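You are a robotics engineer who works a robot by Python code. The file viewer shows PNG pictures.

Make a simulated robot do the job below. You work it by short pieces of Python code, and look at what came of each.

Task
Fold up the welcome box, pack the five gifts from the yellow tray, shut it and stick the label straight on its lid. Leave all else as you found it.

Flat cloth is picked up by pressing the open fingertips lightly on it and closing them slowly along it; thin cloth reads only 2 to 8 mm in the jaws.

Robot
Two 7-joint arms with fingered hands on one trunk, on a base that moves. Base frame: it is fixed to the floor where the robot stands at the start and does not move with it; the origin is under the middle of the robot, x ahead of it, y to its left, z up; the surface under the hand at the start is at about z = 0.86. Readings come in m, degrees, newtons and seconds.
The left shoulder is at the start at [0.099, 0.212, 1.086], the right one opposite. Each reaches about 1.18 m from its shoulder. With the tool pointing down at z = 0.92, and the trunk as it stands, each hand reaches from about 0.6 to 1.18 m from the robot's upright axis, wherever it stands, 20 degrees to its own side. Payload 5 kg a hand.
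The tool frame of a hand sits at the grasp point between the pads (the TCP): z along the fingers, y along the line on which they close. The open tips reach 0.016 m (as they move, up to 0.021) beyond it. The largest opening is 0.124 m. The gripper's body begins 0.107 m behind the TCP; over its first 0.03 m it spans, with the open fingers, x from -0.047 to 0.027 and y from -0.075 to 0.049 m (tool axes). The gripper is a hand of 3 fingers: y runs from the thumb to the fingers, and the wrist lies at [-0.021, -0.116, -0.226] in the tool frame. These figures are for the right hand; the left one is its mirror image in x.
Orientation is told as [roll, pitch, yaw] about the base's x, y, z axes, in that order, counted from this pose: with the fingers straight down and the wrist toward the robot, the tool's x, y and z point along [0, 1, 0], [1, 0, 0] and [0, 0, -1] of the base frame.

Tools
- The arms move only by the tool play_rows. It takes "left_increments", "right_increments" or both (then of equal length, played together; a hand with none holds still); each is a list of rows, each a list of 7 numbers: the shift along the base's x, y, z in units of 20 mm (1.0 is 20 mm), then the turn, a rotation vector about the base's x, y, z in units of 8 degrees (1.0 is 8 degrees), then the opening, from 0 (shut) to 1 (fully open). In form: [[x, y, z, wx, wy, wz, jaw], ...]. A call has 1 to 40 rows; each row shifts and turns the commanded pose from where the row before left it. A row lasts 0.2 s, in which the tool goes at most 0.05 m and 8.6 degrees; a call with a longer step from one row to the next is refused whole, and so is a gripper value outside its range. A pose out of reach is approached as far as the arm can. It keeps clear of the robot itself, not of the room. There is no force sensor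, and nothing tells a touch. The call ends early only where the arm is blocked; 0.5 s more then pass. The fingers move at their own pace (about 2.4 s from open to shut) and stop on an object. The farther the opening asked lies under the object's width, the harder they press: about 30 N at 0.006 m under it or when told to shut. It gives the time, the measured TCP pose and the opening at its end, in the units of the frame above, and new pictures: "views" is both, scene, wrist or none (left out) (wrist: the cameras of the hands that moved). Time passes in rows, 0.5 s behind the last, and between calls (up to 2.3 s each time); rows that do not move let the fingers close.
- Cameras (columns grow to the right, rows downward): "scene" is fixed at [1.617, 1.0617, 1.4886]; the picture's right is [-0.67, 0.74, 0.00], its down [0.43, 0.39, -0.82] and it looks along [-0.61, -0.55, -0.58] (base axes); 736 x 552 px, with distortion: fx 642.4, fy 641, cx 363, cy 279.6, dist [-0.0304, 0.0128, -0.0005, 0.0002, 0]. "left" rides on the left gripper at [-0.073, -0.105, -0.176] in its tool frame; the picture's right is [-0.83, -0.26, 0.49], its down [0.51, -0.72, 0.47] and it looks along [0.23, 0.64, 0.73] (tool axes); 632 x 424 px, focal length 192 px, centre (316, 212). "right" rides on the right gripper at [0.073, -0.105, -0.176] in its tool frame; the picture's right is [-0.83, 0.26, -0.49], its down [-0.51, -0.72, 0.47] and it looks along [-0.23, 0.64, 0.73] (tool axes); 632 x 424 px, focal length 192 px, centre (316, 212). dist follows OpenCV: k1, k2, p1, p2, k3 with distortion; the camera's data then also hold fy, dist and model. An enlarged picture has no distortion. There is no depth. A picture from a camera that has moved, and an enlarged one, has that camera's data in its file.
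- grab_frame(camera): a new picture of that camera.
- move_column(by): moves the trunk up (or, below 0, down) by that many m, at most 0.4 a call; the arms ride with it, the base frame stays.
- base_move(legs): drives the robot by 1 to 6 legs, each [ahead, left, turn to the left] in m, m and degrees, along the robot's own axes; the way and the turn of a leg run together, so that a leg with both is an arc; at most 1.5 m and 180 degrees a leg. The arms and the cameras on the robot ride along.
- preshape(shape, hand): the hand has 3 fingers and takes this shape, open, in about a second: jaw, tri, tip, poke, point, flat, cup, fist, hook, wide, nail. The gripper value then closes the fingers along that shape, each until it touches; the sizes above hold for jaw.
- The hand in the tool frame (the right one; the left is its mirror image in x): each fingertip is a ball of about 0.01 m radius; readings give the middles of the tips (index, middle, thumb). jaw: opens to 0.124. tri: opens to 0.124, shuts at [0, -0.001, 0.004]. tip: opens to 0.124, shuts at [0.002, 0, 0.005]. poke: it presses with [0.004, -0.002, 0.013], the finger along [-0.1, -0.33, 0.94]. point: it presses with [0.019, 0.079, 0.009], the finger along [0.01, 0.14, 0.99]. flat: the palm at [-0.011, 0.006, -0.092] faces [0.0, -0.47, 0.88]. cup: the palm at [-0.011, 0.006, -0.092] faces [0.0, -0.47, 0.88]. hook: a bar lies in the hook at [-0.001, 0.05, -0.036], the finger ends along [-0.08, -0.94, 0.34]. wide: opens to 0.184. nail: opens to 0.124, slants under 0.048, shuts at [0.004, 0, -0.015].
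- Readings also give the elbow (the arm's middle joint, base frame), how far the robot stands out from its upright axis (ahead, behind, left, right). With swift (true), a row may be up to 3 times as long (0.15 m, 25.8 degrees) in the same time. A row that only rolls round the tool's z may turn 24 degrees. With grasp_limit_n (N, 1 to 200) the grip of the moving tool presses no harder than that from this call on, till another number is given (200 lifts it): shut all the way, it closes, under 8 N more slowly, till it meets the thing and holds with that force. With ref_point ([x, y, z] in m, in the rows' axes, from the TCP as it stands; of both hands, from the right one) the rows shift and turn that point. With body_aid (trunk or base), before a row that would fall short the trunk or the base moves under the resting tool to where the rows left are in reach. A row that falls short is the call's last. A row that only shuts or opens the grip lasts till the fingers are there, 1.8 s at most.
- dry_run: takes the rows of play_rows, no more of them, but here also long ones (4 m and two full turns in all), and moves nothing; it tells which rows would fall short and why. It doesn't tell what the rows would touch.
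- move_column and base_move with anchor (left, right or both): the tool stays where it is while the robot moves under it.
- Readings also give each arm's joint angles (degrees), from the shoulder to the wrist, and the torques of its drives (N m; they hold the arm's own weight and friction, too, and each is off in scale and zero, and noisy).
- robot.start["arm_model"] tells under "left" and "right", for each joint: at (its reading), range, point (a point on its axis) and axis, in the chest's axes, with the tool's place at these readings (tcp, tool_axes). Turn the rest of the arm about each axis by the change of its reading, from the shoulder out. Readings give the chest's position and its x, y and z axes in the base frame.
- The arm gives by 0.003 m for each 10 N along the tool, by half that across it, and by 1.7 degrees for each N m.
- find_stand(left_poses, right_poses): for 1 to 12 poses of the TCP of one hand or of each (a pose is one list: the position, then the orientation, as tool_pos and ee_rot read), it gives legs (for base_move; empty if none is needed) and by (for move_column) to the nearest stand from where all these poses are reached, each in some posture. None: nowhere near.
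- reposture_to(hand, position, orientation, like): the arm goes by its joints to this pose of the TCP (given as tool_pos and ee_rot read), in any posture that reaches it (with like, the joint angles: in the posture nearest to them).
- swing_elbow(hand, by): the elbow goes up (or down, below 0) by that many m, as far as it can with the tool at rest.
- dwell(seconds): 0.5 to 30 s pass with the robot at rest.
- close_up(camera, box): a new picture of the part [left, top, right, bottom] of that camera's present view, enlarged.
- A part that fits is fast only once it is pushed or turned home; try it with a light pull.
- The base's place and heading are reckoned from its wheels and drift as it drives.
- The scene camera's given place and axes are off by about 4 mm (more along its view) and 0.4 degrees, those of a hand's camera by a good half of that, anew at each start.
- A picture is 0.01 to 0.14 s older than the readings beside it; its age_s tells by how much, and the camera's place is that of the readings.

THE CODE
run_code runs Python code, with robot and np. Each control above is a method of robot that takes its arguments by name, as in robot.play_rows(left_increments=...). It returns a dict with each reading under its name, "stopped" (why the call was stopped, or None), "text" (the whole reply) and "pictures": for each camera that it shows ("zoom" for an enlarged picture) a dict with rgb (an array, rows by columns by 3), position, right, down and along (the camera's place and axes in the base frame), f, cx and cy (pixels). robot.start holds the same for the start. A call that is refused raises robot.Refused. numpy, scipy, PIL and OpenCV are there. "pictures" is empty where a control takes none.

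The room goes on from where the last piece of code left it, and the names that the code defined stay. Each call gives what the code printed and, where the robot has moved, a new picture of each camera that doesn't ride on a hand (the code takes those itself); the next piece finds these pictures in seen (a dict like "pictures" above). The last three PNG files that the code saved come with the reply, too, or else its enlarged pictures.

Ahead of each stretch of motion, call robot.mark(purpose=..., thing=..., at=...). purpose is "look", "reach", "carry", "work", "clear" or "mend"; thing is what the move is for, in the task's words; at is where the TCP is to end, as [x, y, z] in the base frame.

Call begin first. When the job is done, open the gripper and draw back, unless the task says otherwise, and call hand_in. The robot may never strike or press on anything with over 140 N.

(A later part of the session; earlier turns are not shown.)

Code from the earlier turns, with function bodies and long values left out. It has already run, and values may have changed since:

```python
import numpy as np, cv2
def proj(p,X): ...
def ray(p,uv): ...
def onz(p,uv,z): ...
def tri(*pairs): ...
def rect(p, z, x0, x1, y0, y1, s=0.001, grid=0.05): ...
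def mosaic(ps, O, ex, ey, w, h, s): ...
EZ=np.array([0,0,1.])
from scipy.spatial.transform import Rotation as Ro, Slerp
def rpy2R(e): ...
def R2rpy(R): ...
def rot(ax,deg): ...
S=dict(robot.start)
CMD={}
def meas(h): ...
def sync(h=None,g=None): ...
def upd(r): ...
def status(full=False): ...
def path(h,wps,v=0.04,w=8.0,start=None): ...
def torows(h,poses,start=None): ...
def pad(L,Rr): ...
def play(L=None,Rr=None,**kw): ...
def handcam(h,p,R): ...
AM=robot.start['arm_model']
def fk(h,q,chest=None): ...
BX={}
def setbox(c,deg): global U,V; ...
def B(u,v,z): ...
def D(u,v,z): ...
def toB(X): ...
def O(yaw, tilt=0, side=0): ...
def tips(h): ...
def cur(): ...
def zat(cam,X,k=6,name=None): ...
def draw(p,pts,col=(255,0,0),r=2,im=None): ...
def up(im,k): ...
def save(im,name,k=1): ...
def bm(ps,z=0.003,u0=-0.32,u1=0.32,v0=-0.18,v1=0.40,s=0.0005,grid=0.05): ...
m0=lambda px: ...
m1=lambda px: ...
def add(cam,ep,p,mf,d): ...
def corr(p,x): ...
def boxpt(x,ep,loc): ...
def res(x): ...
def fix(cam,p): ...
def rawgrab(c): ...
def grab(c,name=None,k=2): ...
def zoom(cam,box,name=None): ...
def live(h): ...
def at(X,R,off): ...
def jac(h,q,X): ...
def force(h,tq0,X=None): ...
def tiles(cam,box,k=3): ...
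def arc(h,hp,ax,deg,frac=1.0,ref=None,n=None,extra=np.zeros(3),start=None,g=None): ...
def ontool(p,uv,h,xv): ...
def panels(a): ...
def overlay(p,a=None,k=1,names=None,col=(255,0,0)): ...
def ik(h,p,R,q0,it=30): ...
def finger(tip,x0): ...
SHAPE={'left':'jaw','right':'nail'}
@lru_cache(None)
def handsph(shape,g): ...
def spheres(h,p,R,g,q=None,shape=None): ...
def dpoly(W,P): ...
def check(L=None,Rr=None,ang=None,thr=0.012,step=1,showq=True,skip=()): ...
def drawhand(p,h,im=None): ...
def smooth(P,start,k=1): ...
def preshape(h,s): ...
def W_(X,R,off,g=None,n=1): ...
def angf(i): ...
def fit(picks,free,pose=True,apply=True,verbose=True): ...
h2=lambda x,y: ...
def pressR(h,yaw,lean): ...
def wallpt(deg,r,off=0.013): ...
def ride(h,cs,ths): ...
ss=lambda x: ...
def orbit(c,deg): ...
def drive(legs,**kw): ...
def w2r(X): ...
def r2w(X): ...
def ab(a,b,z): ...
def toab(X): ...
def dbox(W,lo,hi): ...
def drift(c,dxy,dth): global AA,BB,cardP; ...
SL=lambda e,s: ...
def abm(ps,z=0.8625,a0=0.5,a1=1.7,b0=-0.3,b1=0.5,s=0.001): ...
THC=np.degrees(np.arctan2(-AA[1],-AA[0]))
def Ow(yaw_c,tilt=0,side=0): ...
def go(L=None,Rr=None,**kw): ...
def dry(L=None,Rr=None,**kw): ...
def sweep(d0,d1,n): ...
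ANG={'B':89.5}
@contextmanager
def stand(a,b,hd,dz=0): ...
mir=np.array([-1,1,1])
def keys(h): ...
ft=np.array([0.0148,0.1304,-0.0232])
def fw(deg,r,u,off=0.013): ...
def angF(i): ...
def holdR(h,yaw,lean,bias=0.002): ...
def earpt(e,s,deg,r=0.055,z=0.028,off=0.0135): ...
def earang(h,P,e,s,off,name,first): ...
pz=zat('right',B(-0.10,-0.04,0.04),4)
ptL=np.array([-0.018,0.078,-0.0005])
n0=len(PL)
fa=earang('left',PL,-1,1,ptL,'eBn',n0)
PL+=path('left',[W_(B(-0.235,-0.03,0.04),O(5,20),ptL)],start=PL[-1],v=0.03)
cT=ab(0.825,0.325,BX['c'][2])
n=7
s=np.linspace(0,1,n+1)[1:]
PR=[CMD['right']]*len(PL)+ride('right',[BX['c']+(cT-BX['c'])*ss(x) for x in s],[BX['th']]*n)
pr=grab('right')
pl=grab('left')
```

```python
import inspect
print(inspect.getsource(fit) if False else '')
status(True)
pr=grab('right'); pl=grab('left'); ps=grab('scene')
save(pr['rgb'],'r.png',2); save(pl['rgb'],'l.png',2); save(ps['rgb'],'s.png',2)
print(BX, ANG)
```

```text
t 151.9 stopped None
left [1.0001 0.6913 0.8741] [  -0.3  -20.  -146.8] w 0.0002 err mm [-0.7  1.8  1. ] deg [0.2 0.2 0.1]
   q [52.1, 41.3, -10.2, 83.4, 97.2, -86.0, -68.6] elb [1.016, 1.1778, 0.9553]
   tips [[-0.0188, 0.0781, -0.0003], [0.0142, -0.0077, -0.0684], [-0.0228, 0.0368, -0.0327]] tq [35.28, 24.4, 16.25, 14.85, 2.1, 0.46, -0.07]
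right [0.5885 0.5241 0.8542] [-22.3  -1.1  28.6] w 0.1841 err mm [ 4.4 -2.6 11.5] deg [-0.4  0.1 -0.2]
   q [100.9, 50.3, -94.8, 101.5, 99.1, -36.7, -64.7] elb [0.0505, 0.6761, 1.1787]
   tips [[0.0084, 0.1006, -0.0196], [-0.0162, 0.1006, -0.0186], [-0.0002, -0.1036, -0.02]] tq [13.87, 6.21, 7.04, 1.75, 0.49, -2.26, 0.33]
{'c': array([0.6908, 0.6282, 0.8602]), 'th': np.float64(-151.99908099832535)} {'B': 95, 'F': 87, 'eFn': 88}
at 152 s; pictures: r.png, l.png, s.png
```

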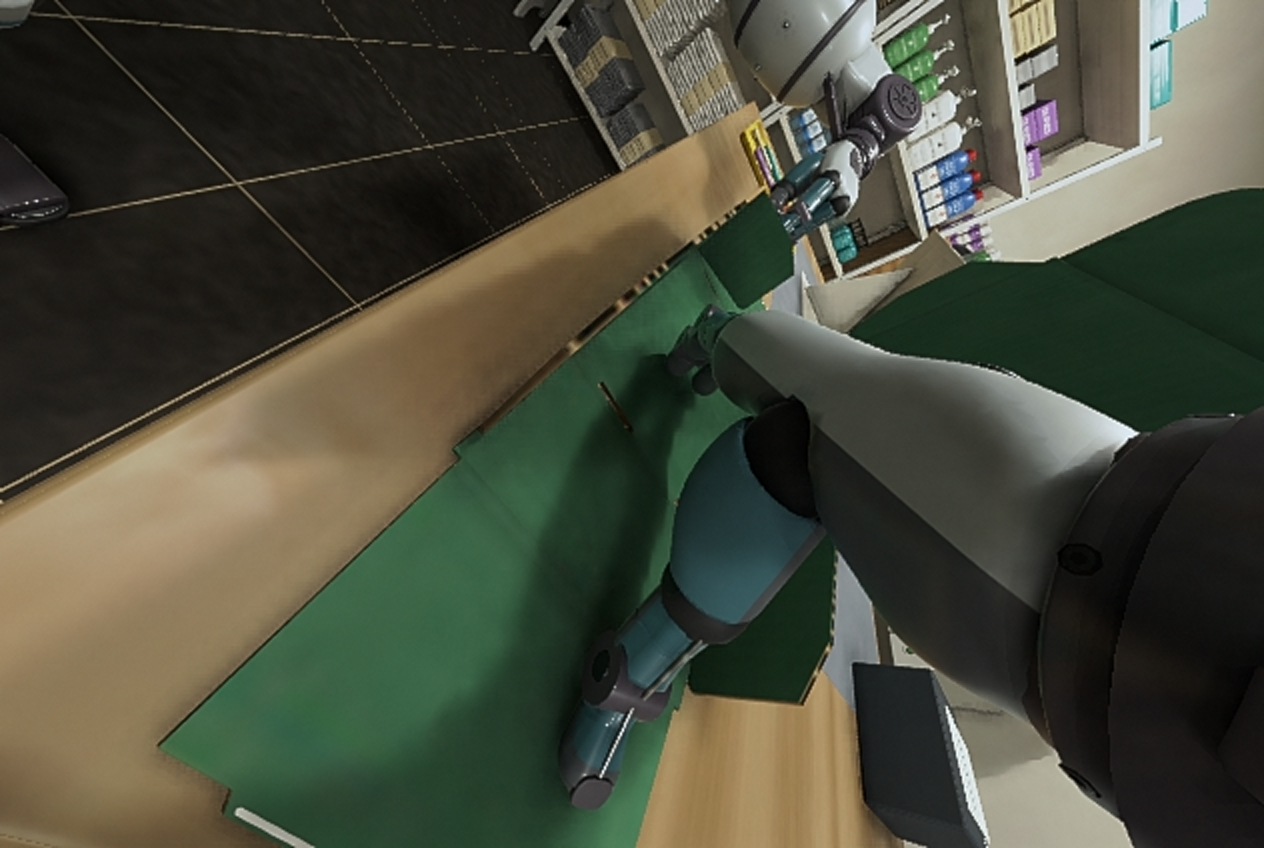

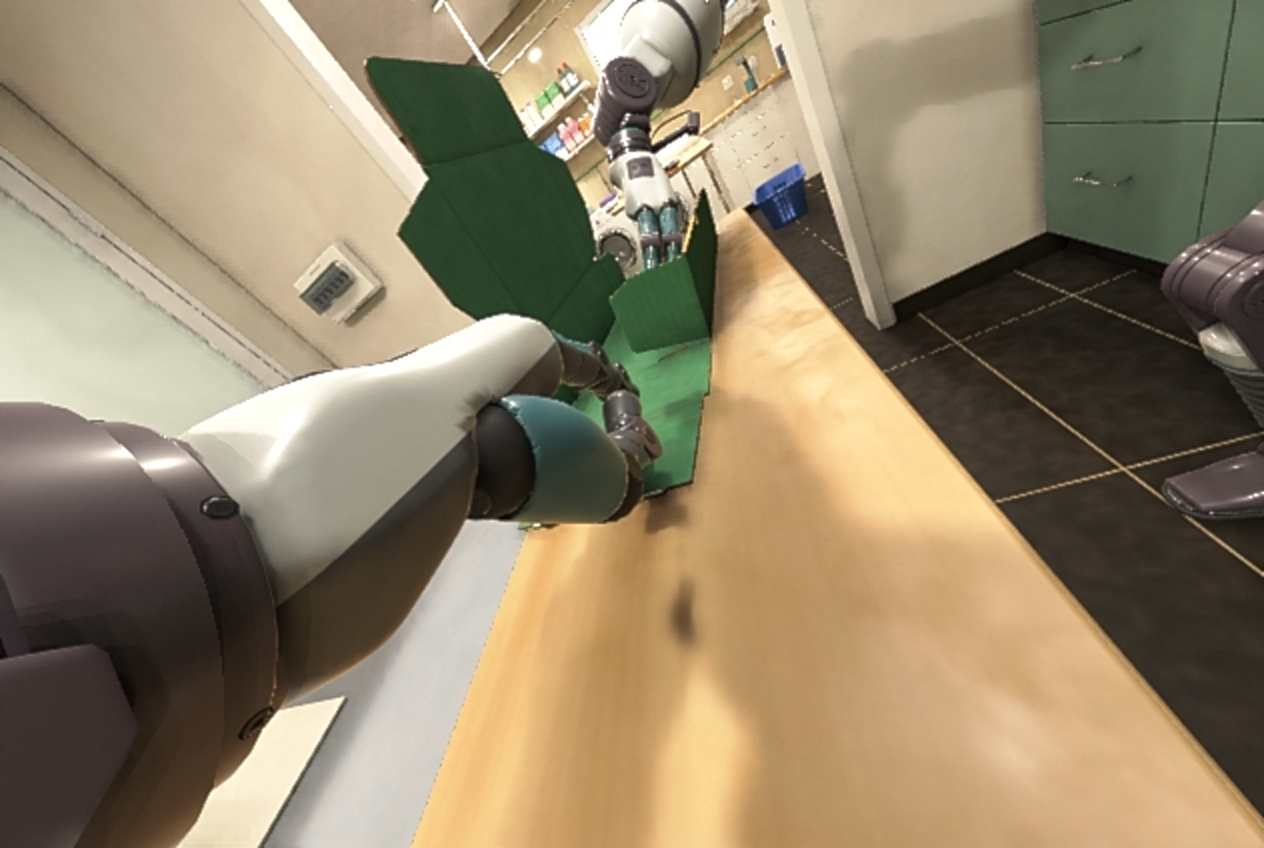

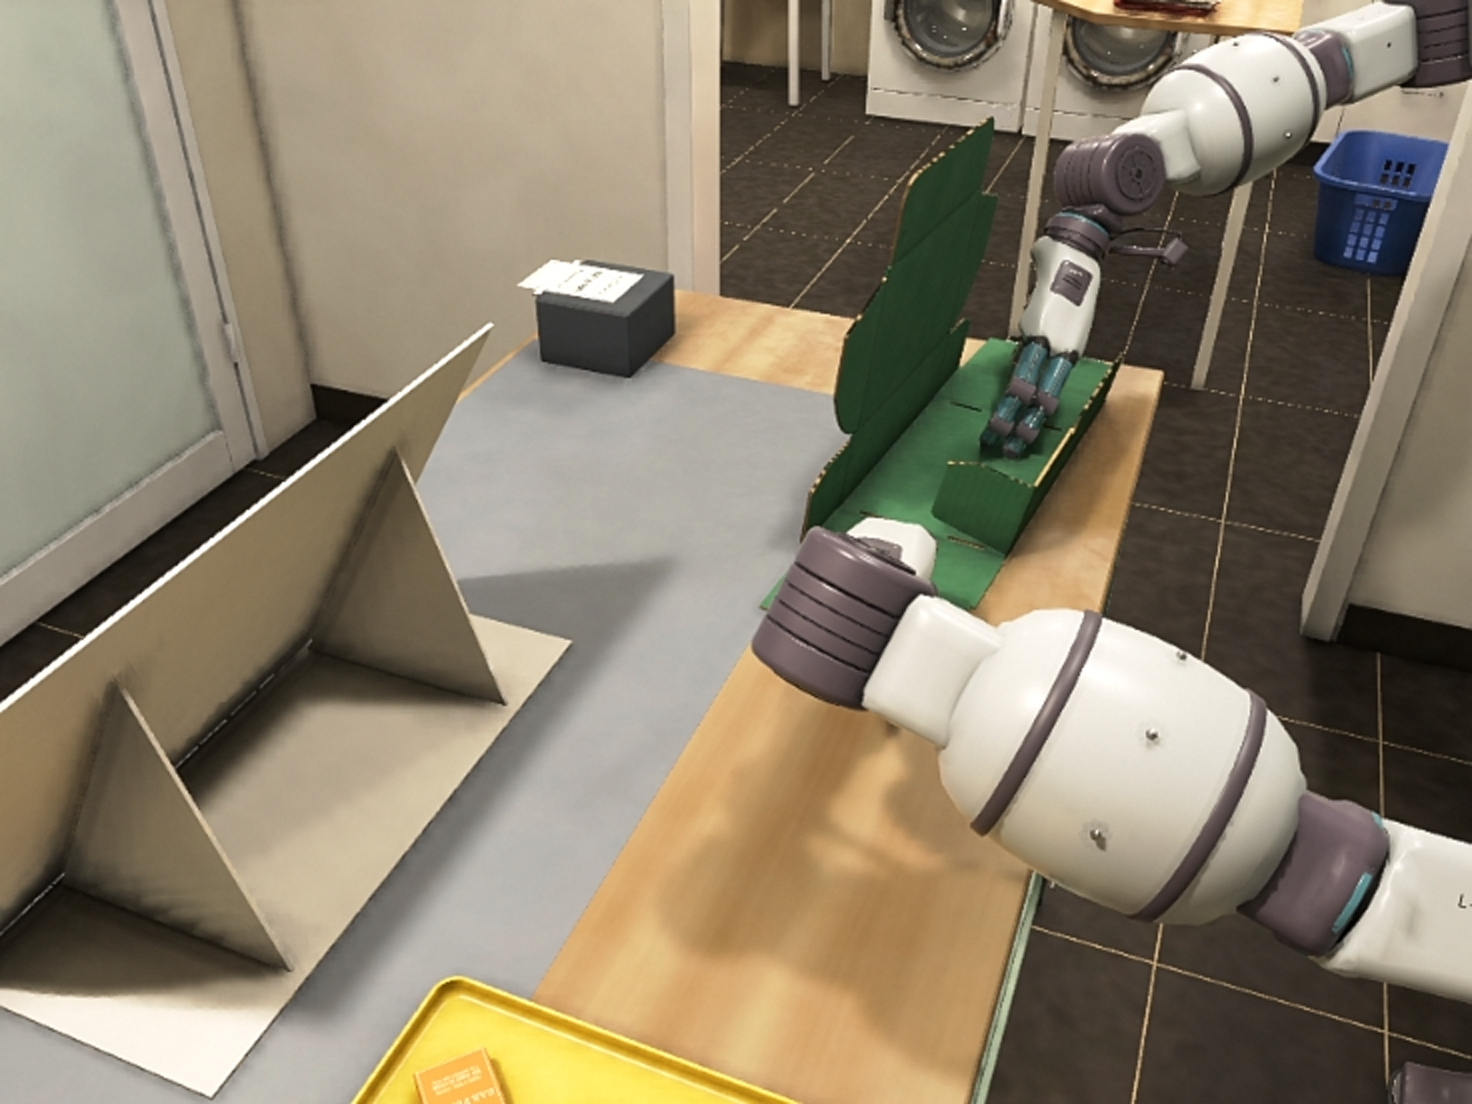

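```python
P_=panels(ANG)
for k,v in P_.items():
    print(k,np.round(v,4).tolist())
z1=zoom('scene',[360,40,610,330],'z1.png')
print(z1['rgb'].shape)
```

```text
zoom (cam, box, name=None)
proj (p, X)
ray (p, uv)
onz (p, uv, z)
tri (*pairs)
rect (p, z, x0, x1, y0, y1, s=0.001, grid=0.05)
tiles (cam, box, k=3)
mosaic (ps, O, ex, ey, w, h, s)
rpy2R (e)
R2rpy (R)
rot (ax, deg)
meas (h)
sync (h=None, g=None)
upd (r)
status (full=False)
path (h, wps, v=0.04, w=8.0, start=None)
torows (h, poses, start=None)
pad (L, Rr)
dry (L=None, Rr=None, **kw)
play (L=None, Rr=None, **kw)
grab (c, name=None, k=2)
handcam (h, p, R)
ab (a, b, z)
fk (h, q, chest=None)
setbox (c, deg)
B (u, v, z)
D (u, v, z)
toB (X)
O (yaw, tilt=0, side=0)
tips (h)
cur ()
zat (cam, X, k=6, name=None)
draw (p, pts, col=(255, 0, 0), r=2, im=None)
up (im, k)
save (im, name, k=1)
live (h)
bm (ps, z=0.003, u0=-0.32, u1=0.32, v0=-0.18, v1=0.4, s=0.0005, grid=0.05)
m0 (px)
m1 (px)
add (cam, ep, p, mf, d)
keys (h)
corr (p, x)
boxpt (x, ep, loc)
res (x)
fix (cam, p)
rawgrab (c)
at (X, R, off)
jac (h, q, X)
force (h, tq0, X=None)
arc (h, hp, ax, deg, frac=1.0, ref=None, n=None, extra=array([0., 0., 0.]), start=None, g=None)
ontool (p, uv, h, xv)
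panels (a)
overlay (p, a=None, k=1, names=None, col=(255, 0, 0))
ik (h, p, R, q0, it=30)
finger (tip, x0)
spheres (h, p, R, g, q=None, shape=None)
dpoly (W, P)
dbox (W, lo, hi)
check (L=None, Rr=None, ang=None, thr=0.012, step=1, showq=True, skip=())
drawhand (p, h, im=None)
smooth (P, start, k=1)
preshape (h, s)
W_ (X, R, off, g=None, n=1)
angf (i)
h2 (x, y)
pressR (h, yaw, lean)
wallpt (deg, r, off=0.013)
ride (h, cs, ths)
ss (x)
orbit (c, deg)
drive (legs, **kw)
w2r (X)
r2w (X)
toab (X)
drift (c, dxy, dth)
SL (e, s)
abm (ps, z=0.8625, a0=0.5, a1=1.7, b0=-0.3, b1=0.5, s=0.001)
Ow (yaw_c, tilt=0, side=0)
go (L=None, Rr=None, **kw)
_dry (L=None, Rr=None, **kw)
sweep (d0, d1, n)
stand (a, b, hd, dz=0)
fw (deg, r, u, off=0.013)
angF (i)
holdR (h, yaw, lean, bias=0.002)
earpt (e, s, deg, r=0.055, z=0.028, off=0.0135)
earang (h, P, e, s, off, name, first)
fa (i)
base [[-0.1215, -0.0787, 0.003], [0.1215, -0.0787, 0.003], [0.1215, 0.0787, 0.003], [-0.1215, 0.0787, 0.003]]
F [[-0.1194, -0.0787, 0.003], [0.1194, -0.0787, 0.003], [0.1194, -0.0827, 0.0797], [-0.1194, -0.0827, 0.0797]]
eFn [[-0.1194, -0.0788, 0.005], [-0.1219, -0.0059, 0.0088], [-0.1219, -0.0089, 0.0657], [-0.1211, -0.0335, 0.0765], [-0.1194, -0.0826, 0.0779]]
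eFf [[0.1194, -0.0788, 0.005], [0.1924, -0.0788, 0.005], [0.1924, -0.0818, 0.0619], [0.1684, -0.0824, 0.0739], [0.1194, -0.0826, 0.0779]]
B [[-0.1194, 0.0787, 0.003], [0.1194, 0.0787, 0.003], [0.1194, 0.0719, 0.0812], [-0.1194, 0.0719, 0.0812]]
eBn [[-0.1194, 0.0785, 0.005], [-0.1924, 0.0785, 0.005], [-0.1924, 0.0736, 0.0618], [-0.1684, 0.0725, 0.0737], [-0.1194, 0.0722, 0.0777]]
eBf [[0.1194, 0.0785, 0.005], [0.1924, 0.0785, 0.005], [0.1924, 0.0736, 0.0618], [0.1684, 0.0725, 0.0737], [0.1194, 0.0722, 0.0777]]
L [[-0.112, 0.0719, 0.0812], [0.112, 0.0719, 0.0812], [0.112, 0.0585, 0.2336], [-0.112, 0.0585, 0.2336]]
T [[-0.107, 0.0585, 0.2336], [0.107, 0.0585, 0.2336], [0.107, 0.0537, 0.2884], [0.102, 0.0527, 0.3004], [0.09, 0.0522, 0.3053], [-0.09, 0.0522, 0.3053], [-0.102, 0.0527, 0.3004], [-0.107, 0.0537, 0.2884]]
dn [[-0.112, 0.0717, 0.0832], [-0.132, 0.0712, 0.0892], [-0.152, 0.0695, 0.1081], [-0.18, 0.0661, 0.147], [-0.18, 0.0612, 0.2027], [-0.112, 0.0591, 0.2266]]
df [[0.112, 0.0717, 0.0832], [0.132, 0.0712, 0.0892], [0.152, 0.0695, 0.1081], [0.18, 0.0661, 0.147], [0.18, 0.0612, 0.2027], [0.112, 0.0591, 0.2266]]
Sn [[-0.1215, -0.0798, 0.003], [-0.2005, -0.0798, 0.003], [-0.2005, 0.0798, 0.003], [-0.1215, 0.0798, 0.003]]
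Rn [[-0.2005, -0.076, 0.003], [-0.2085, -0.076, 0.003], [-0.2085, 0.076, 0.003], [-0.2005, 0.076, 0.003]]
In [[-0.2085, -0.076, 0.003], [-0.2823, -0.073, 0.003], [-0.2823, 0.073, 0.003], [-0.2085, 0.076, 0.003]]
Sf [[0.1215, -0.0798, 0.003], [0.2005, -0.0798, 0.003], [0.2005, 0.0798, 0.003], [0.1215, 0.0798, 0.003]]
Rf [[0.2005, -0.076, 0.003], [0.2085, -0.076, 0.003], [0.2085, 0.076, 0.003], [0.2005, 0.076, 0.003]]
If [[0.2085, -0.076, 0.003], [0.2823, -0.073, 0.003], [0.2823, 0.073, 0.003], [0.2085, 0.076, 0.003]]
(550, 736, 3)
at 152 s; pictures: z1.png
```

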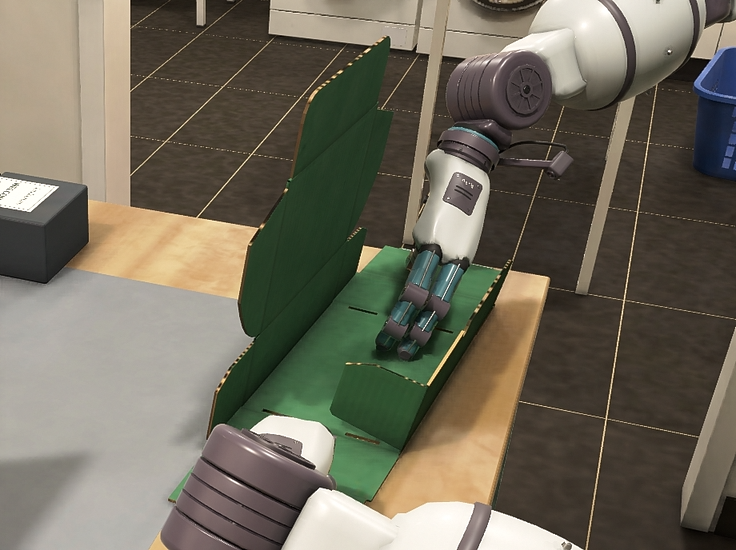

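```python
picks=[(z1,SL(-1,-1),0,np.array([361,438.])),(z1,SL(1,1),0,np.array([363,310.])),(pr,SL(1,-1),0,h2(615,406)),(pr,'If',1,h2(161,746)),(pr,'Sf',1,h2(456,448)),
(z1,'F',3,np.array([428,385.])),(z1,'eFn',2,np.array([345,364.])),(z1,'eFn',1,np.array([331,411.])),(z1,'dn',4,np.array([245,258.])),(pl,'eFn',1,h2(635,352)),(pl,'In',1,h2(692,483)),(pl,'F',3,h2(686,257))]
fit(picks,['F','B','eFn'])
print(BX,toab(BX['c']),THC)
save(overlay(z1),'o1.png'); save(overlay(pr,k=2),'o2.png'); save(overlay(pl,k=2),'o3.png')
```

```text
dxy,dth [ 29.8 -58.1 -12.4] {'F': 78.4, 'B': 97.0, 'eFn': 94.9} res mm [  0.4  -1.2  -3.4  -0.5   1.1  -0.9   1.3  -2.5   0.5  -1.9  -0.6  -1.4   2.2  -2.   -1.4  -0.3   4.1 -11.5   0.4   2.7   1.3   0.5  -0.3  -2.8]
{'c': array([0.7206, 0.5701, 0.8602]), 'th': np.float64(-164.38061178765156)} [0.8313 0.26   0.8602] -158.36063358937977
at 152 s; pictures: o1.png, o2.png, o3.png
```

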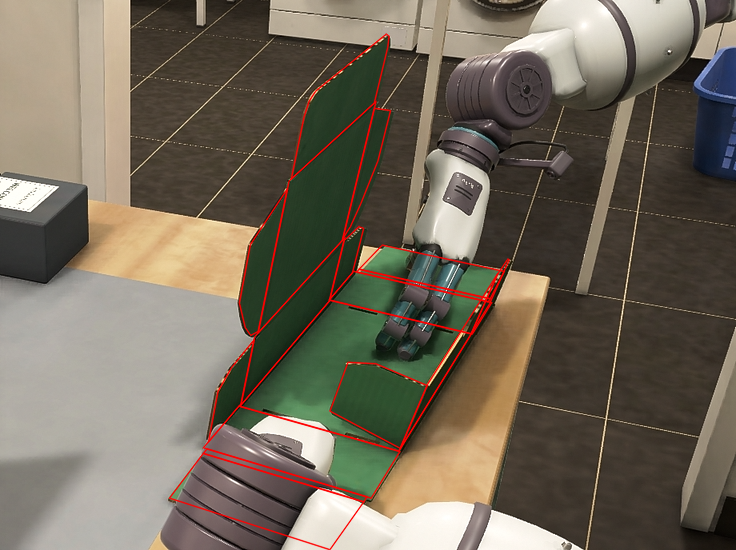

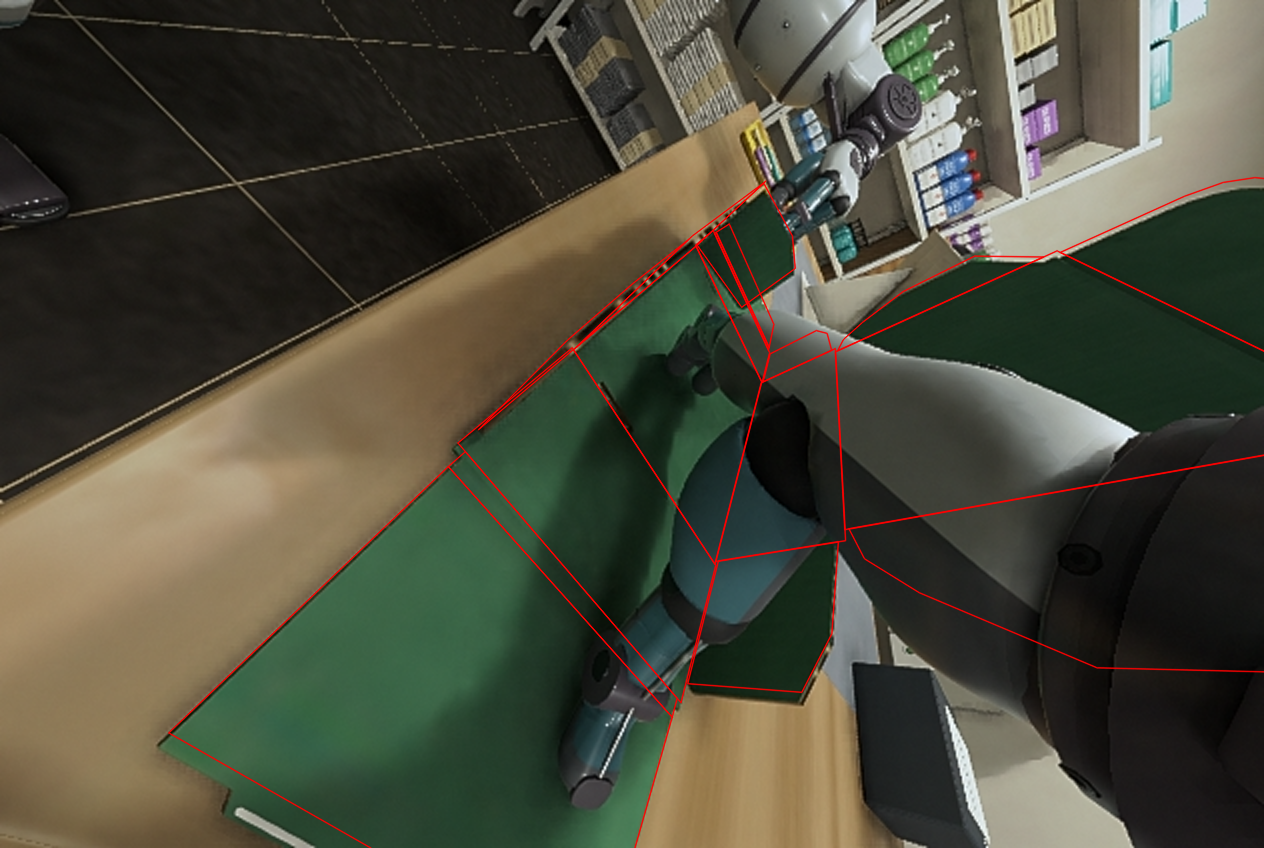

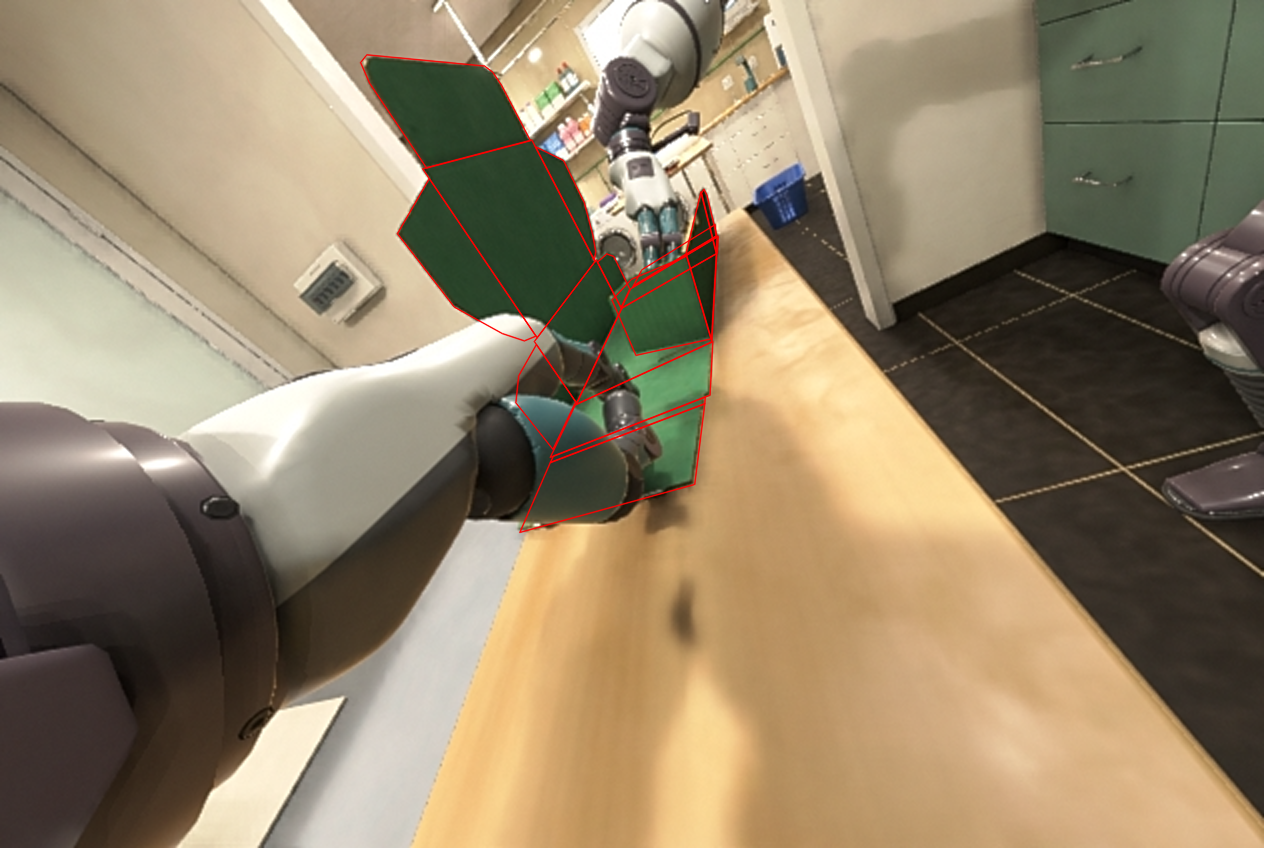

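```python
print(toB(tips('right')).round(4), toB(tips('left')).round(4))
print(np.array(AM['left']['range']).tolist(), np.array(AM['right']['range']).tolist())
BX0=dict(c=BX['c'].copy(),th=BX['th'])
def chain(h,poses,q=None):
    q=np.array(S[h+'_joint angles'] if q is None else q,float); rg=np.array(AM[h]['range']); out=[]
    cur_=CMD[h]
    for nm,p,R in poses:
        worst=0
        for pp,RR,g in path(h,[(p,R)],start=cur_):
            q,e=ik(h,pp,RR,q); worst=max(worst,e)
        cur_=[p,R,1]
        out.append((nm,np.round(q).astype(int).tolist(),round(worst*1000),int(np.min(np.minimum(q-rg[:,0],rg[:,1]-q)))))
    return out
for a_,b_,dth in[(0.83,0.26,-6),(0.80,0.30,0),(0.80,0.29,12),(0.76,0.28,20)]:
    setbox(ab(a_,b_,0.8602),THC+dth); print('---',a_,b_,dth)
    Lp=[('lid0',*W_(B(-0.05,0.03,0.2),O(50,40),ptL)[:2]),('lid1',*W_(B(-0.05,0.17,0.18),O(50,40),ptL)[:2]),
        ('ear0',*W_(earpt(-1,1,-10),O(-12,28),ptL)[:2]),('ear1',*W_(earpt(-1,1,146),O(32,22),ptL)[:2]),
        ('flat0',*W_(B(-0.31,0,0.02),O(0,25),ft)[:2]),('flat1',*W_(B(-0.1,0,0.125),O(0,25),ft)[:2]),
        ('jaw0',B(-0.2,0,0.09),O(0,50)),('jaw1',B(-0.118,0,0.042),O(0,0))]
    for r in chain('left',Lp): print(r)
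    for r in chain('right',[('pinch',B(0.045,-0.079,0.055),O(90,0))]): print(r)
setbox(BX0['c'],BX0['th'])
```

```text
[[ 0.0452 -0.0286  0.0109]
 [ 0.0402 -0.006   0.0193]
 [ 0.2425  0.0249  0.0106]] [[-0.2263 -0.0373  0.041 ]
 [-0.3354 -0.0368  0.0755]
 [-0.2728 -0.056   0.0573]]
[[-66.0, 170.0], [-23.0, 147.0], [-147.0, 147.0], [2.0, 144.0], [-164.0, 164.0], [-115.0, 115.0], [-172.0, 172.0]] [[-66.0, 170.0], [-23.0, 147.0], [-147.0, 147.0], [2.0, 144.0], [-164.0, 164.0], [-115.0, 115.0], [-172.0, 172.0]]
@lru_cache(None)
--- 0.83 0.26 -6
('lid0', [44, 33, -11, 116, 66, -49, -21], 0, 28)
('lid1', [57, 25, -16, 93, 71, -48, -33], 0, 48)
('ear0', [98, 15, -27, 2, 85, -111, -119], 48, 0)
('ear1', [170, -23, -22, 2, 93, -115, -172], 1400, 0)
('flat0', [170, -23, -26, 2, 83, -110, -172], 1470, 0)
('flat1', [170, -23, -20, 2, 92, -115, -172], 1443, 0)
('jaw0', [170, -23, -23, 2, 85, -112, -172], 1289, 0)
('jaw1', [170, -23, -19, 2, 91, -103, -172], 1289, 0)
('pinch', [100, 35, -89, 121, 38, -91, 92], 0, 22)
--- 0.8 0.3 0
('lid0', [38, 32, -12, 127, 49, -49, -6], 0, 17)
('lid1', [51, 26, -17, 105, 56, -46, -18], 0, 38)
('ear0', [78, 24, -25, 41, 99, -103, -96], 0, 12)
('ear1', [44, 39, -21, 106, 75, -56, -34], 0, 37)
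('flat0', [52, 46, -16, 68, 110, -94, -92], 0, 20)
('flat1', [54, 41, -19, 94, 105, -83, -66], 0, 32)
('jaw0', [51, 36, -14, 85, 125, -82, -76], 0, 33)
('jaw1', [66, 33, -34, 99, 79, -90, -47], 0, 25)
('pinch', [99, 42, -90, 128, 37, -86, 87], 0, 15)
--- 0.8 0.29 12
('lid0', [35, 27, -14, 133, 27, -54, 9], 0, 11)
('lid1', [46, 26, -15, 112, 36, -46, 0], 0, 31)
('ear0', [65, 33, -22, 64, 104, -90, -83], 0, 25)
('ear1', [40, 43, -22, 115, 59, -49, -14], 0, 28)
('flat0', [31, 58, -11, 89, 120, -73, -85], 0, 42)
('flat1', [46, 49, -20, 106, 103, -66, -56], 0, 38)
('jaw0', [40, 44, -13, 99, 126, -63, -74], 0, 37)
('jaw1', [64, 38, -37, 105, 76, -81, -33], 0, 33)
('pinch', [101, 47, -92, 126, 40, -73, 74], 0, 18)
--- 0.76 0.28 20
('lid0', [36, 19, -20, 135, 7, -60, 17], 0, 9)
('lid1', [45, 21, -17, 116, 18, -50, 11], 0, 27)
('ear0', [57, 37, -22, 78, 104, -78, -73], 0, 37)
('ear1', [39, 39, -26, 120, 40, -51, 4], 0, 23)
('flat0', [18, 66, -11, 105, 124, -51, -81], 0, 39)
('flat1', [45, 52, -26, 115, 94, -52, -42], 0, 29)
('jaw0', [36, 47, -17, 109, 123, -45, -71], 0, 34)
('jaw1', [67, 37, -42, 109, 70, -76, -19], 0, 35)
('pinch', [103, 53, -93, 124, 46, -62, 60], 0, 20)
at 152 s; pictures: none, as the robot has not moved
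```

```python
p,R,g=CMD['right']; pm=meas('right')[0]
up1=np.r_[pm[:2],pm[2]+0.025]
Rr=path('right',[(np.r_[pm[:2],pm[2]+0.004],R,1.0,1),(up1,R,0.95,1)])
Rr+=path('right',[(B(0.125,-0.035,0.10),Ro.from_matrix([R,O(170,0,0)]).mean().as_matrix(),0.75,3),(B(0.07,-0.08,0.118),O(125,0),0.38),(B(0.045,-0.084,0.10),O(90,0),0.27)],start=Rr[-1])
Rr=Rr[:2]+smooth(Rr[2:],Rr[1],1)
print(len(Rr)); check(None,Rr); dry(None,Rr)
```

```text
18
('right', 'table') rows 0-0 min 2 mm at 0 th2 ['th2']
('right', 'base') rows 0-0 min 1 mm at 0 idx3 ['idx3']
('right', 'If') rows 0-0 min -0 mm at 0 th2 ['th2']
right 18 q [110.  35. -95. 123.  45. -89.  96.] elbowB [ 0.5076 -0.2024  0.3656]
every row is in reach
at 152 s; pictures: scene
```

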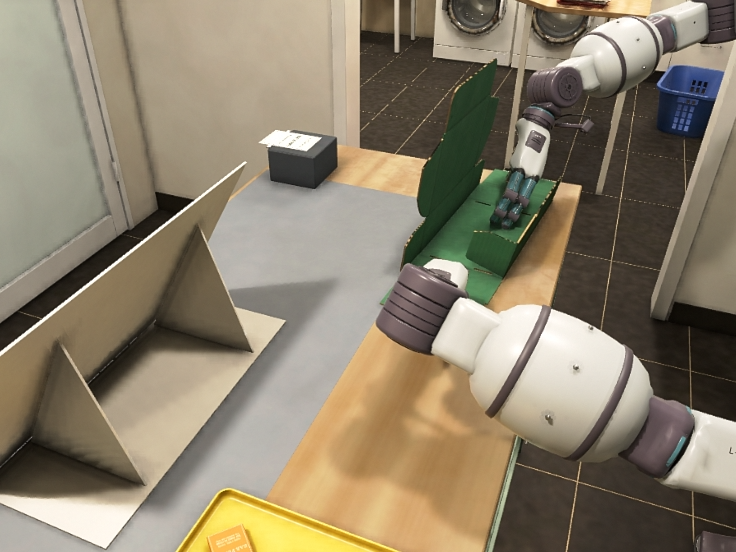

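```python
robot.mark(purpose='reach',thing='front wall of the welcome box',at=B(0.045,-0.082,0.04).tolist())
go(None,Rr); status(True)
pr=grab('right'); z1=zoom('scene',[360,40,610,330]); pl=grab('left')
save(overlay(z1),'o1.png'); save(overlay(pr,k=2),'o2.png'); save(overlay(pl,k=2),'o3.png')
print(toB(tips('right')).round(4))
```

```text
every row is in reach
t 156.0 stopped None
left [1.0014 0.6904 0.8743] [  -0.4  -20.  -146.9] w 0.0002 err mm [0.6 0.9 1.2] deg [ 0.3  0.2 -0. ]
   q [52.4, 41.4, -10.1, 83.8, 97.3, -86.1, -68.2] elb [1.0159, 1.1795, 0.9535]
   tips [[-0.0188, 0.0781, -0.0003], [0.0142, -0.0077, -0.0684], [-0.0228, 0.0368, -0.0327]] tq [34.59, 23.71, 16.42, 14.99, 2.13, 0.43, -0.14]
right [0.6575 0.6386 0.9632] [  0.   -0.1 -74.6] w 0.0458 err mm [ 2.9 -0.3  3. ] deg [-0.1 -0.  -0.2]
   q [110.5, 34.5, -94.3, 123.6, 45.7, -90.1, 96.3] elb [0.1819, 0.6265, 1.221]
   tips [[0.0087, 0.0297, 0.0035], [-0.0146, 0.0317, 0.004], [0.0011, -0.0309, 0.0027]] tq [23.11, 2.46, 19.73, -0.3, -1.12, -0.75, -0.11]
[[ 0.0337 -0.0532  0.0996]
 [ 0.057  -0.0513  0.0991]
 [ 0.0411 -0.1138  0.1002]]
at 156 s; pictures: scene, o1.png, o2.png, o3.png
```

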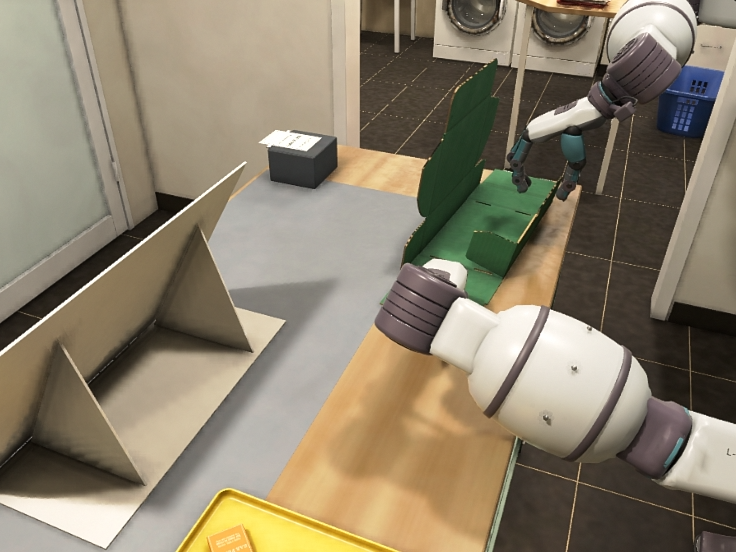

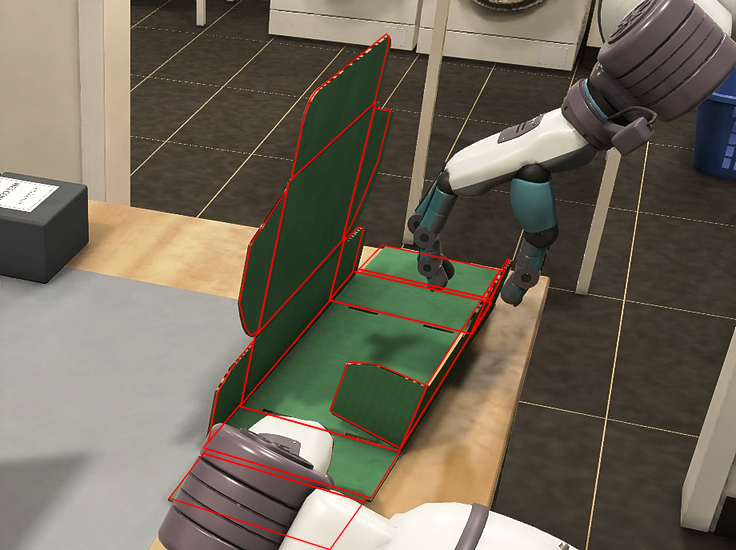

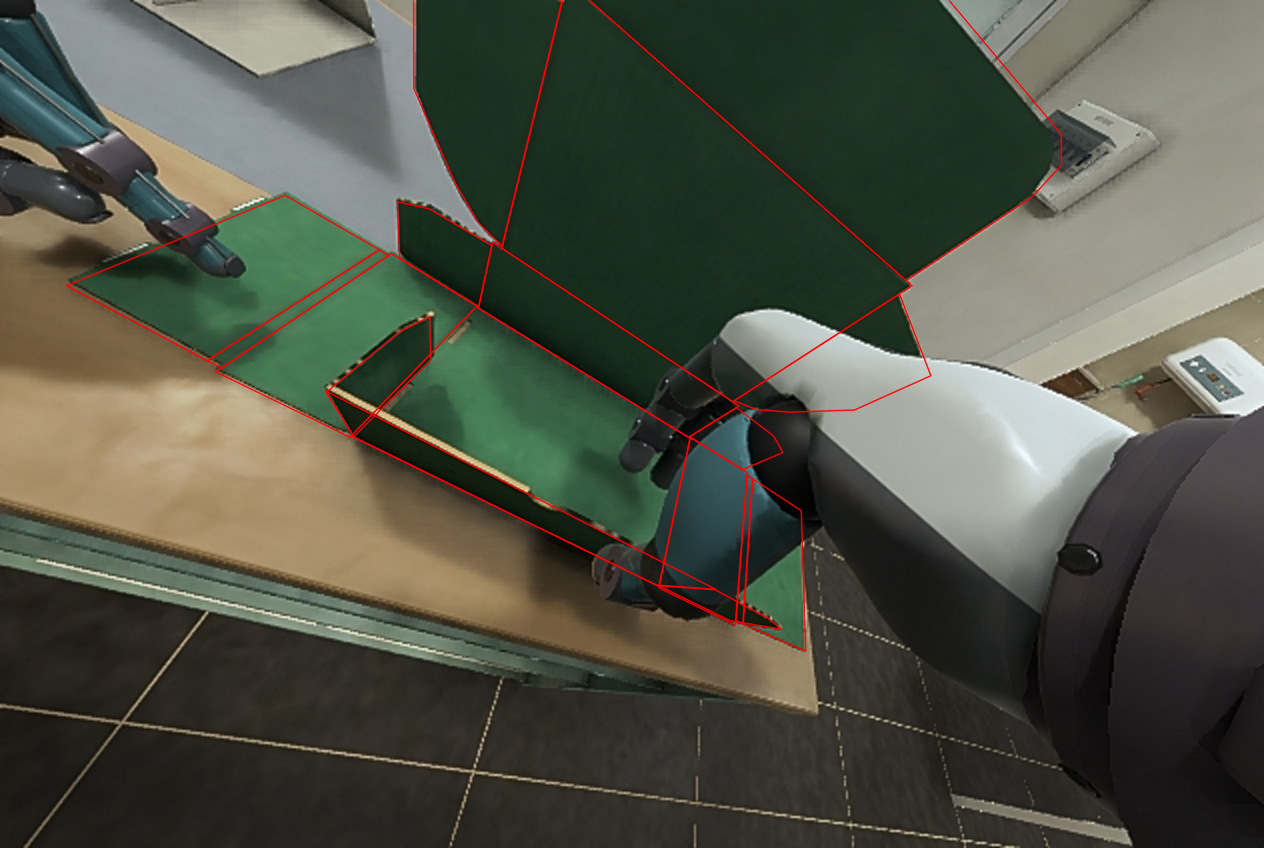

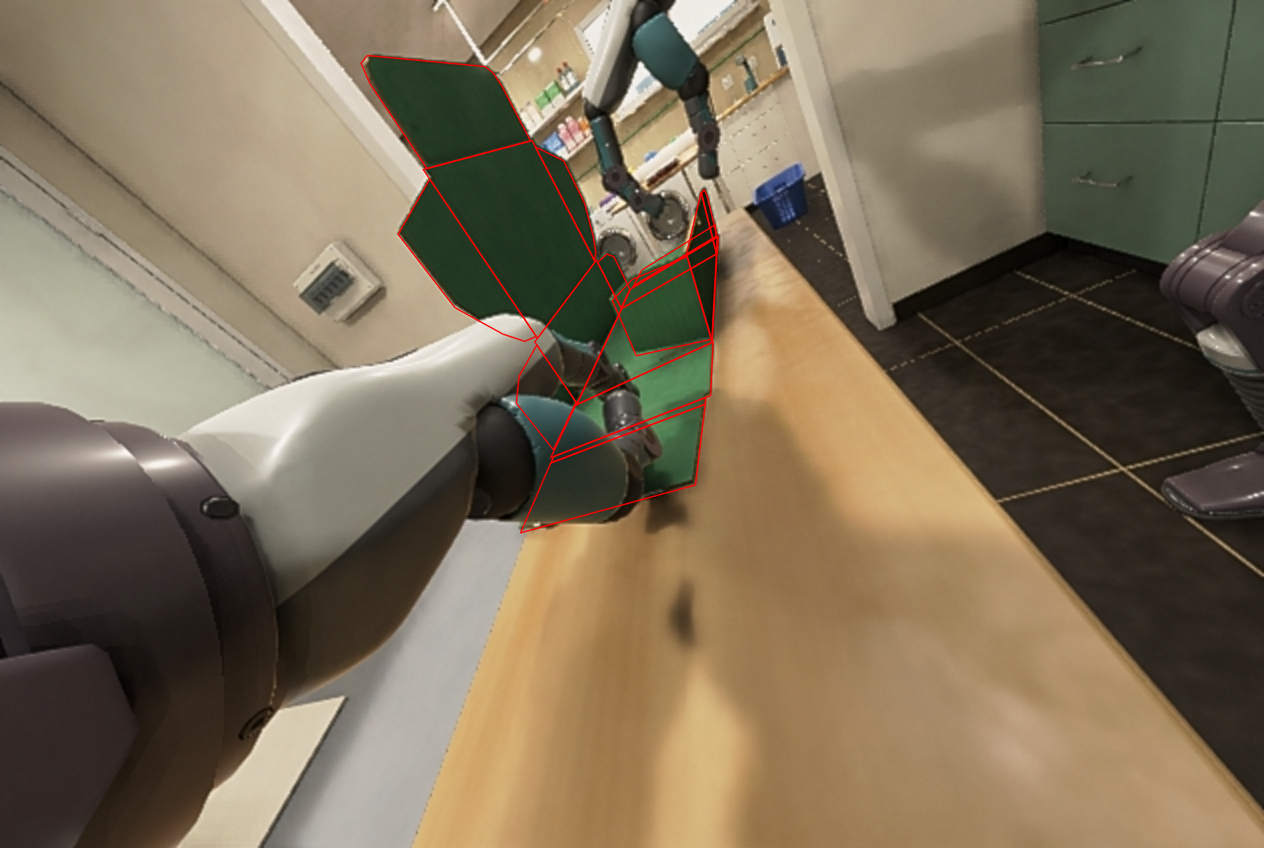

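```python
sync('right'); CMD['right'][2]=0.27; SHAPE['right']='jaw'
Rr=path('right',[(B(0.045,-0.0865,0.06),O(90,0),0.2,2),(B(0.045,-0.0850,0.039),O(90,0),0.1,2),(None,None,0.0,1)])
go(None,Rr); status(True)
TH1=THC+11; C1=ab(0.80,0.29,0.8602)
n=9; s_=[ss((i+1)/n) for i in range(n)]
Rr=ride('right',[BX['c']+(C1-BX['c'])*s+EZ*0.0 for s in s_],[BX['th']+(TH1-BX['th'])*s for s in s_])
BX0=dict(c=BX['c'].copy(),th=BX['th'])
Lmid=W_(B(-0.19,-0.12,0.12),O(25,28),ptL)
setbox(C1,TH1)
L=path('left',[Lmid+(),W_(B(-0.06,0.0,0.195),O(45,38),ptL)])
L=smooth(L,CMD['left'],1)
print(len(L)); check(L,Rr,skip=['F']); dry(L,Rr)
setbox(BX0['c'],BX0['th']); check(L,None,skip=['F'])
```

```text
every row is in reach
t 158.7 stopped None
left [1.001  0.6904 0.8742] [  -0.4  -20.  -146.9] w 0.0002 err mm [0.2 0.9 1.1] deg [ 0.3  0.2 -0. ]
   q [52.4, 41.4, -10.1, 83.8, 97.3, -86.1, -68.2] elb [1.0159, 1.1795, 0.9535]
   tips [[-0.0188, 0.0781, -0.0003], [0.0142, -0.0077, -0.0684], [-0.0228, 0.0368, -0.0327]] tq [34.8, 24.18, 16.52, 15.25, 2.03, 0.45, -0.02]
right [0.6537 0.6401 0.8986] [ -0.1   0.2 -74.2] w 0.0008 err mm [-0.6  0.3 -0.6] deg [0.2 0.2 0.2]
   q [106.2, 34.4, -98.1, 121.8, 39.8, -86.8, 97.4] elb [0.1786, 0.6324, 1.1897]
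   tips [[0.008, 0.0078, 0.0041], [-0.015, 0.0081, 0.0038], [0.0001, -0.01, 0.0037]] tq [21.88, 2.18, 20.17, 1.75, -0.99, -0.67, -0.06]
10
left 10 q [ 34.  32. -12. 134.  37. -53.   5.] elbowB [-0.558  -0.4288  0.0007]
right 10 q [107.  46. -99. 127.  39. -71.  79.] elbowB [ 0.4645 -0.3801  0.3394]
every row is in reach
left 10 q [ 34.  32. -12. 134.  37. -53.   5.] elbowB [-0.3738 -0.5999  0.0007]
at 159 s; pictures: scene
```

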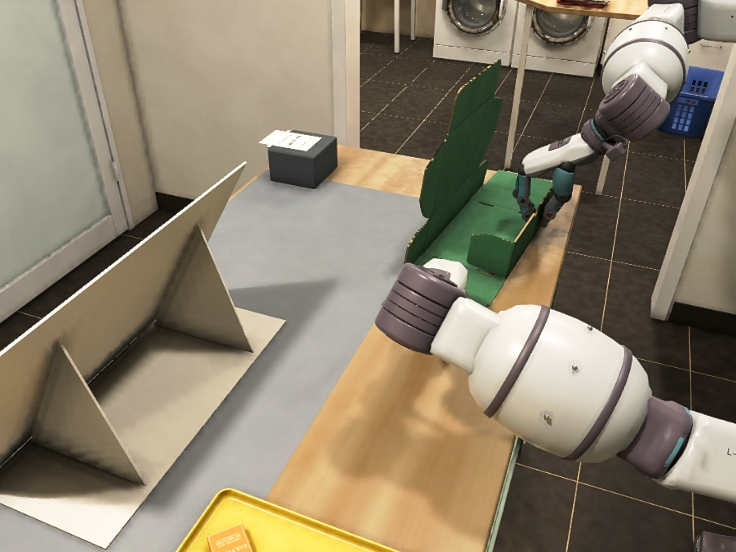

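```python
robot.mark(purpose='carry',thing='welcome box',at=Rr[-1][0].tolist())
go(L,Rr); setbox(C1,TH1); status(True)
pr=grab('right'); z1=zoom('scene',[380,40,630,330]); pl=grab('left')
save(overlay(z1),'o1.png'); save(overlay(pr,k=2),'o2.png'); save(overlay(pl,k=2),'o3.png')
```

```text
every row is in reach
t 162.0 stopped None
left [0.7589 0.6741 1.0075] [  -0.5  -38.1 -102. ] w 0.0002 err mm [-2.7 -0.6  0.7] deg [-0.   0.4  0.1]
   q [32.3, 23.5, -6.6, 134.4, 38.8, -58.9, -3.0] elb [0.8606, 1.232, 0.8315]
   tips [[-0.0188, 0.0781, -0.0003], [0.0142, -0.0077, -0.0684], [-0.0228, 0.0368, -0.0327]] tq [23.81, 11.06, 10.15, 15.37, 0.56, 1.75, -0.04]
right [0.5938 0.6326 0.8992] [ -0.2   0.  -57.1] w 0.0001 err mm [-2.9 -1.1  0. ] deg [-0.1  0.2  0.3]
   q [107.9, 46.1, -101.2, 126.5, 39.0, -70.2, 80.0] elb [0.0827, 0.6571, 1.2096]
   tips [[0.005, 0.0079, 0.0039], [-0.015, 0.0076, 0.0043], [-0.0013, -0.0094, 0.003]] tq [20.3, 3.65, 20.64, 1.31, -0.78, -0.39, -0.17]
at 162 s; pictures: scene, o1.png, o2.png, o3.png
```

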